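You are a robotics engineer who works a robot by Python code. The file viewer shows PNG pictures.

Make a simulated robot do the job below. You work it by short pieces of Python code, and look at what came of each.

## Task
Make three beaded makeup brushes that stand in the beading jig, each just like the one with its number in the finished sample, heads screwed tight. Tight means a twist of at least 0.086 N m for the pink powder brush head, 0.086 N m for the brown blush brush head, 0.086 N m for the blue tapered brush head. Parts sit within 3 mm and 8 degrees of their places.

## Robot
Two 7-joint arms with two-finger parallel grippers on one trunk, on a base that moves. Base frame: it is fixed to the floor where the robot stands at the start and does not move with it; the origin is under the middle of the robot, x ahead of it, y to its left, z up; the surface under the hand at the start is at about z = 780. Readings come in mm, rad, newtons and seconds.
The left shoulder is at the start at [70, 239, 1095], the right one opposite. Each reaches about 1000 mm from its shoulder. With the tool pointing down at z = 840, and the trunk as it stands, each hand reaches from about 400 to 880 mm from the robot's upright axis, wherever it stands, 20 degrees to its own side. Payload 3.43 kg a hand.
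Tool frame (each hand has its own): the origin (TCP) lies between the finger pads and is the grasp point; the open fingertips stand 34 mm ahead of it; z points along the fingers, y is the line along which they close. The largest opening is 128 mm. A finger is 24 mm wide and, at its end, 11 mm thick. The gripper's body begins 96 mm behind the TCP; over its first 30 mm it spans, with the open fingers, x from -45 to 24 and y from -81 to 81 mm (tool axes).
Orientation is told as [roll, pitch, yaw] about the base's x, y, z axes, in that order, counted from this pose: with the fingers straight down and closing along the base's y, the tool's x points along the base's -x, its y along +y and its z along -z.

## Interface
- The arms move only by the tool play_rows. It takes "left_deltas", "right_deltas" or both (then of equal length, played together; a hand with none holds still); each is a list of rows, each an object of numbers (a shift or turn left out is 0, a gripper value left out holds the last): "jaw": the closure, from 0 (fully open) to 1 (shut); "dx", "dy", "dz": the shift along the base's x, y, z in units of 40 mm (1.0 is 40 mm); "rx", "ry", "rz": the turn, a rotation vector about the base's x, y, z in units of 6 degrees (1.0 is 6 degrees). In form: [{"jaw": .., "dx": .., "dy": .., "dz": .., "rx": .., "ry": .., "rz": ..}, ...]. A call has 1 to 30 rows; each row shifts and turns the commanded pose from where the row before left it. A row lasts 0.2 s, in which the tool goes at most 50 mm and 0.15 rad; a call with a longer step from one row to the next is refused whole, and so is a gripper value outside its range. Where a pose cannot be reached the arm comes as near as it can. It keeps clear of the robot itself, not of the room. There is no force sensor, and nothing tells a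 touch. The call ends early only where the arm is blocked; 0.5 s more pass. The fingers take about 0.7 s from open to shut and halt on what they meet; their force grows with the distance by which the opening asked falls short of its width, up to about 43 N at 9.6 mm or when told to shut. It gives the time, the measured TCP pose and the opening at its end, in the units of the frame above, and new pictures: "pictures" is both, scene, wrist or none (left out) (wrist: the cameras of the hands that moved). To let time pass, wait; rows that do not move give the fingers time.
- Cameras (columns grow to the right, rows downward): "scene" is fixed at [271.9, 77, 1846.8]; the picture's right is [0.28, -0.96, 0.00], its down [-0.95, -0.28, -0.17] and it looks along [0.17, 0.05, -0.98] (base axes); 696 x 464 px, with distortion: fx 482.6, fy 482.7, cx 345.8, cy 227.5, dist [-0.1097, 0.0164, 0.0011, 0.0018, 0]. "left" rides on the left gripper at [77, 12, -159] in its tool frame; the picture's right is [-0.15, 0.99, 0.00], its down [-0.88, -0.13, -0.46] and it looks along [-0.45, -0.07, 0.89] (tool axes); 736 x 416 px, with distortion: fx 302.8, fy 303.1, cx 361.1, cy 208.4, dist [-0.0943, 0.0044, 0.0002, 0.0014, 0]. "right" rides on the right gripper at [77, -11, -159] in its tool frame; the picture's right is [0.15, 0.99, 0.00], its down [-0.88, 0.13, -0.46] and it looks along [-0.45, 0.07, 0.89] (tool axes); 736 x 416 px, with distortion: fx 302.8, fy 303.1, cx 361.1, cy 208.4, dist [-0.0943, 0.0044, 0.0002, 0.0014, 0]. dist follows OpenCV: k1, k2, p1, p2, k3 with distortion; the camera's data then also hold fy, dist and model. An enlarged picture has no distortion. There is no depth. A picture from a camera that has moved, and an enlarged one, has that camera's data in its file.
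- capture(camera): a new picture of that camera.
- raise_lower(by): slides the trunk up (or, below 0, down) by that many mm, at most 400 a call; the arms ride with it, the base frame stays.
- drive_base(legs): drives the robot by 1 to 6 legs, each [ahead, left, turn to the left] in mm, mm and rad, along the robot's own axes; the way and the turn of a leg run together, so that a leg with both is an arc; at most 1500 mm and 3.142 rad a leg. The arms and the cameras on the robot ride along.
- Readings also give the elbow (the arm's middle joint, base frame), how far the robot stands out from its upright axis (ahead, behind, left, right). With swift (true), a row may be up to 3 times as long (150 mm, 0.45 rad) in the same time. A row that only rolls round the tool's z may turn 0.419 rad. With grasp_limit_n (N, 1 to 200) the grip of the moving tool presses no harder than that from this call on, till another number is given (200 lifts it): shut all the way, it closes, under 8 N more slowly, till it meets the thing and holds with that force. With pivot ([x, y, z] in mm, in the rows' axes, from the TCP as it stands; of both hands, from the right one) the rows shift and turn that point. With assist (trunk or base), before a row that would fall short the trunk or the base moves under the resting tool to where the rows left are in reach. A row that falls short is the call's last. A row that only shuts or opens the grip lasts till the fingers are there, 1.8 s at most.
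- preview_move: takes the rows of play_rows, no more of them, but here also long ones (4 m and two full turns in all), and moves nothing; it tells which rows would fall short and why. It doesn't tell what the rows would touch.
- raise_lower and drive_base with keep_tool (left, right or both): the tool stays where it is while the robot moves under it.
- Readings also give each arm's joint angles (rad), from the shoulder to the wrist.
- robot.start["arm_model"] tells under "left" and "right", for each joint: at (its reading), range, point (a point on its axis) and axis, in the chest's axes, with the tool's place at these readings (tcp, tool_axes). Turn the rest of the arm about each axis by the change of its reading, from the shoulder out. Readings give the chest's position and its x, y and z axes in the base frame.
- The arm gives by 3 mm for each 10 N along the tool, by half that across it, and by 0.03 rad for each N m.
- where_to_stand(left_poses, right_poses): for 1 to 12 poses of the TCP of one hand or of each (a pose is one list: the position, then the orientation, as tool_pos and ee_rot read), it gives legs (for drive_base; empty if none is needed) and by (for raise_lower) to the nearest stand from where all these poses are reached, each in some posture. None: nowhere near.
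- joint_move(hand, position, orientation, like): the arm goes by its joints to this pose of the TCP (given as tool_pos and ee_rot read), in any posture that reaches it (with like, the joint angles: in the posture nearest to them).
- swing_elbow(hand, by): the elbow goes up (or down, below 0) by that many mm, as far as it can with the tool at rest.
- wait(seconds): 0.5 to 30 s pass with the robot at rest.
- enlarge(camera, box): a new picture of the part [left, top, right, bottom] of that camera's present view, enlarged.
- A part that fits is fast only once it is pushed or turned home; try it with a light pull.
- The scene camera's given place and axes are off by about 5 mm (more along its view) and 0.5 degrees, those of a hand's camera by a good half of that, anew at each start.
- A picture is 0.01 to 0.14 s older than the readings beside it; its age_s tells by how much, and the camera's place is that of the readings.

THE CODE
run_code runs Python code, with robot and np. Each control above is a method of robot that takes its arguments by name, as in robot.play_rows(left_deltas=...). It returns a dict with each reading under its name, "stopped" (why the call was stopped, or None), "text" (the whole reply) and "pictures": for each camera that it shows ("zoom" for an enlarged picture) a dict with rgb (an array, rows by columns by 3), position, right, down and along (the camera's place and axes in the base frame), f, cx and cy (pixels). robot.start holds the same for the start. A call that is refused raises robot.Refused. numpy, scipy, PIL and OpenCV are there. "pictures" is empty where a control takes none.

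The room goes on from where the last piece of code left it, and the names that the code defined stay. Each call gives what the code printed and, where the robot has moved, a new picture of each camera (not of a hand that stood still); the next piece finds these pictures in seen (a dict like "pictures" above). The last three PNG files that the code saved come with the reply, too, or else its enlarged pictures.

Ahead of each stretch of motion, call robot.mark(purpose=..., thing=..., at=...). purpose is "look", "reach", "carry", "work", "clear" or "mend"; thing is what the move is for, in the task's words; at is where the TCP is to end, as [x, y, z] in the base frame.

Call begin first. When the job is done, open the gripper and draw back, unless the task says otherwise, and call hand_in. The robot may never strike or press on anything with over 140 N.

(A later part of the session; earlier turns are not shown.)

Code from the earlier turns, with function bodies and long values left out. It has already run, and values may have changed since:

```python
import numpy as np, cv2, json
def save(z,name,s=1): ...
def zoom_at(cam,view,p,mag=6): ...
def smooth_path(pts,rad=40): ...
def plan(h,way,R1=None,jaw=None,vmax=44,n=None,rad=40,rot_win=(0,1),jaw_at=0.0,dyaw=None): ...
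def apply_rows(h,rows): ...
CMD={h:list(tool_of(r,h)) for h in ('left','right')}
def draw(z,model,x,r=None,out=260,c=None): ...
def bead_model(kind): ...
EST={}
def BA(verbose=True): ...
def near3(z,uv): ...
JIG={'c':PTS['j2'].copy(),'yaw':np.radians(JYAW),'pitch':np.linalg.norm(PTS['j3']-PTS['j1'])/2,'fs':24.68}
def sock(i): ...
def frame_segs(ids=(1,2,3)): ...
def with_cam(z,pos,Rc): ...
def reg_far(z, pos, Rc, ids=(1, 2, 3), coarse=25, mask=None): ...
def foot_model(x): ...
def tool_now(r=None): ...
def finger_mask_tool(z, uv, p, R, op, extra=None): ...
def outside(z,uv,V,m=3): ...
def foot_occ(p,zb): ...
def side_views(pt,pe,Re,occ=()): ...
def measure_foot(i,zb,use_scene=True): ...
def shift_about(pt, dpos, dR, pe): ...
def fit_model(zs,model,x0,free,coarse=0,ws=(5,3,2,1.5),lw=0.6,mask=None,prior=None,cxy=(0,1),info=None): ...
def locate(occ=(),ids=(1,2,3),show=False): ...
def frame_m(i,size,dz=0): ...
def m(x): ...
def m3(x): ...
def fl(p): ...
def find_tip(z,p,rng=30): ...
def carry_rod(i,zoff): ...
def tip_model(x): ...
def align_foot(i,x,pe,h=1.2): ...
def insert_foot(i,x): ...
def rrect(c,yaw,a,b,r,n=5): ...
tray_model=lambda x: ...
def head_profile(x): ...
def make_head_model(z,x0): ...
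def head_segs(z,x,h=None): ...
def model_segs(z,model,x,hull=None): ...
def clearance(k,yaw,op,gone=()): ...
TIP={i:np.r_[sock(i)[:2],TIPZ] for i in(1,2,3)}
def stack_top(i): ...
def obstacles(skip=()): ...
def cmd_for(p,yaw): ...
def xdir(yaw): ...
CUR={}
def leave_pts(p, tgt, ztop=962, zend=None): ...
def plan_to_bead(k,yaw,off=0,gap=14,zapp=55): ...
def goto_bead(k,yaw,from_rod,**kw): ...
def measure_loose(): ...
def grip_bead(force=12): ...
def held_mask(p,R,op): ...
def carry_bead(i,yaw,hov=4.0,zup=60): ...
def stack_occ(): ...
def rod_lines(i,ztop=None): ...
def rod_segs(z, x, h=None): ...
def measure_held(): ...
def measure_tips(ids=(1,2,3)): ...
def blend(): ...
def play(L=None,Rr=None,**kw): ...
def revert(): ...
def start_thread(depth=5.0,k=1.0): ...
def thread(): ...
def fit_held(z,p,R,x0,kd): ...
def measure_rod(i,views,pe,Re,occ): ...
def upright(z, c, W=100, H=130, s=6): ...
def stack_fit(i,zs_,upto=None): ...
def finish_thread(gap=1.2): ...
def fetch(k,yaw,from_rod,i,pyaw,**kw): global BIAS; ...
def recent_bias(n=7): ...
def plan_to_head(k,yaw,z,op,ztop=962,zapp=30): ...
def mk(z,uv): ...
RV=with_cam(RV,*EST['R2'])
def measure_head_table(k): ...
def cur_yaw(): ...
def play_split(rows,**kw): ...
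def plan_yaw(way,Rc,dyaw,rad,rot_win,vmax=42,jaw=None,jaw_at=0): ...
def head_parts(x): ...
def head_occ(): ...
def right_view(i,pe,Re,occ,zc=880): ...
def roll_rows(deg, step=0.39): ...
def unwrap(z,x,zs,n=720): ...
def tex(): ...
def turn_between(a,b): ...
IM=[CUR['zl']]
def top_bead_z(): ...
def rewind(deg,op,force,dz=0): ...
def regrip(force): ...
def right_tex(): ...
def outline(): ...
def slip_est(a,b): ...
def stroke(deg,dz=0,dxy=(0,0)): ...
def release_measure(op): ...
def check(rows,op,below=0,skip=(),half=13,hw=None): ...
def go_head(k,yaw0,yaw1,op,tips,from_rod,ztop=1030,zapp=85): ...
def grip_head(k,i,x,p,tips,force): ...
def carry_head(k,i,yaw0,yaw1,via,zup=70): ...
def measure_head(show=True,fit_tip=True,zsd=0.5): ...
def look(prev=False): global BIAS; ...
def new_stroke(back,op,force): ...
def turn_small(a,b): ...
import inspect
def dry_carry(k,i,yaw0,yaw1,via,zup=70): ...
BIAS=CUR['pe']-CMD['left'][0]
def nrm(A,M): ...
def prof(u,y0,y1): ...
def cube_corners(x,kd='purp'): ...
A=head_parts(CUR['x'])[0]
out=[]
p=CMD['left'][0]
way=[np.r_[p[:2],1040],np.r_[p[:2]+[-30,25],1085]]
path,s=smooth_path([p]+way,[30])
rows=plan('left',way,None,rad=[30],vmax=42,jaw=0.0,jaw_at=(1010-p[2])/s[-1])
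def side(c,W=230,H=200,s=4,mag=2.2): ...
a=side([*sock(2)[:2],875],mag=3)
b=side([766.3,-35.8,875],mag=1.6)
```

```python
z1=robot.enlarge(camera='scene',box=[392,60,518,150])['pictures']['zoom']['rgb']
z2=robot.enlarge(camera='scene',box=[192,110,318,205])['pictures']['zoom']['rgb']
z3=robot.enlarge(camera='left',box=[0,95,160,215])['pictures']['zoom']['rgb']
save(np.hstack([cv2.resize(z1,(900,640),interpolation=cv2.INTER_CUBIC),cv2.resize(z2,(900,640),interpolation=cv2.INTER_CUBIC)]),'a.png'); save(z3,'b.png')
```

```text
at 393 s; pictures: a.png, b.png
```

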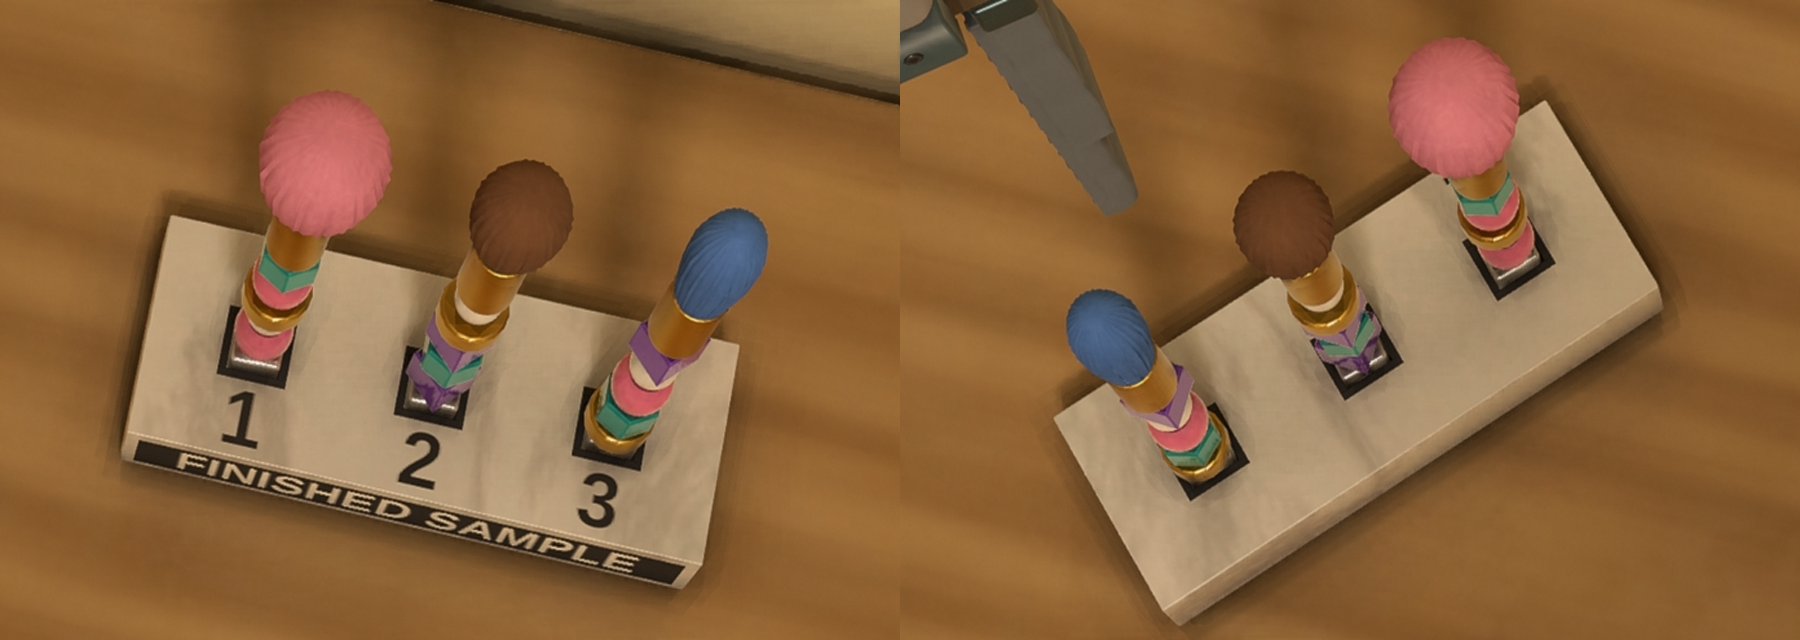

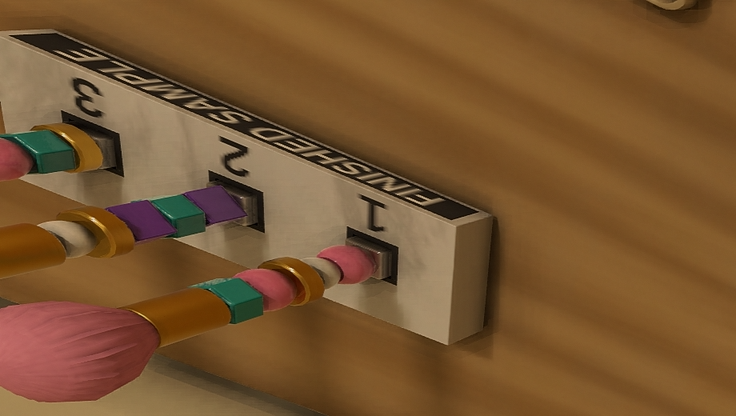

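Request:
hand_in()

```text
Handed in.
```

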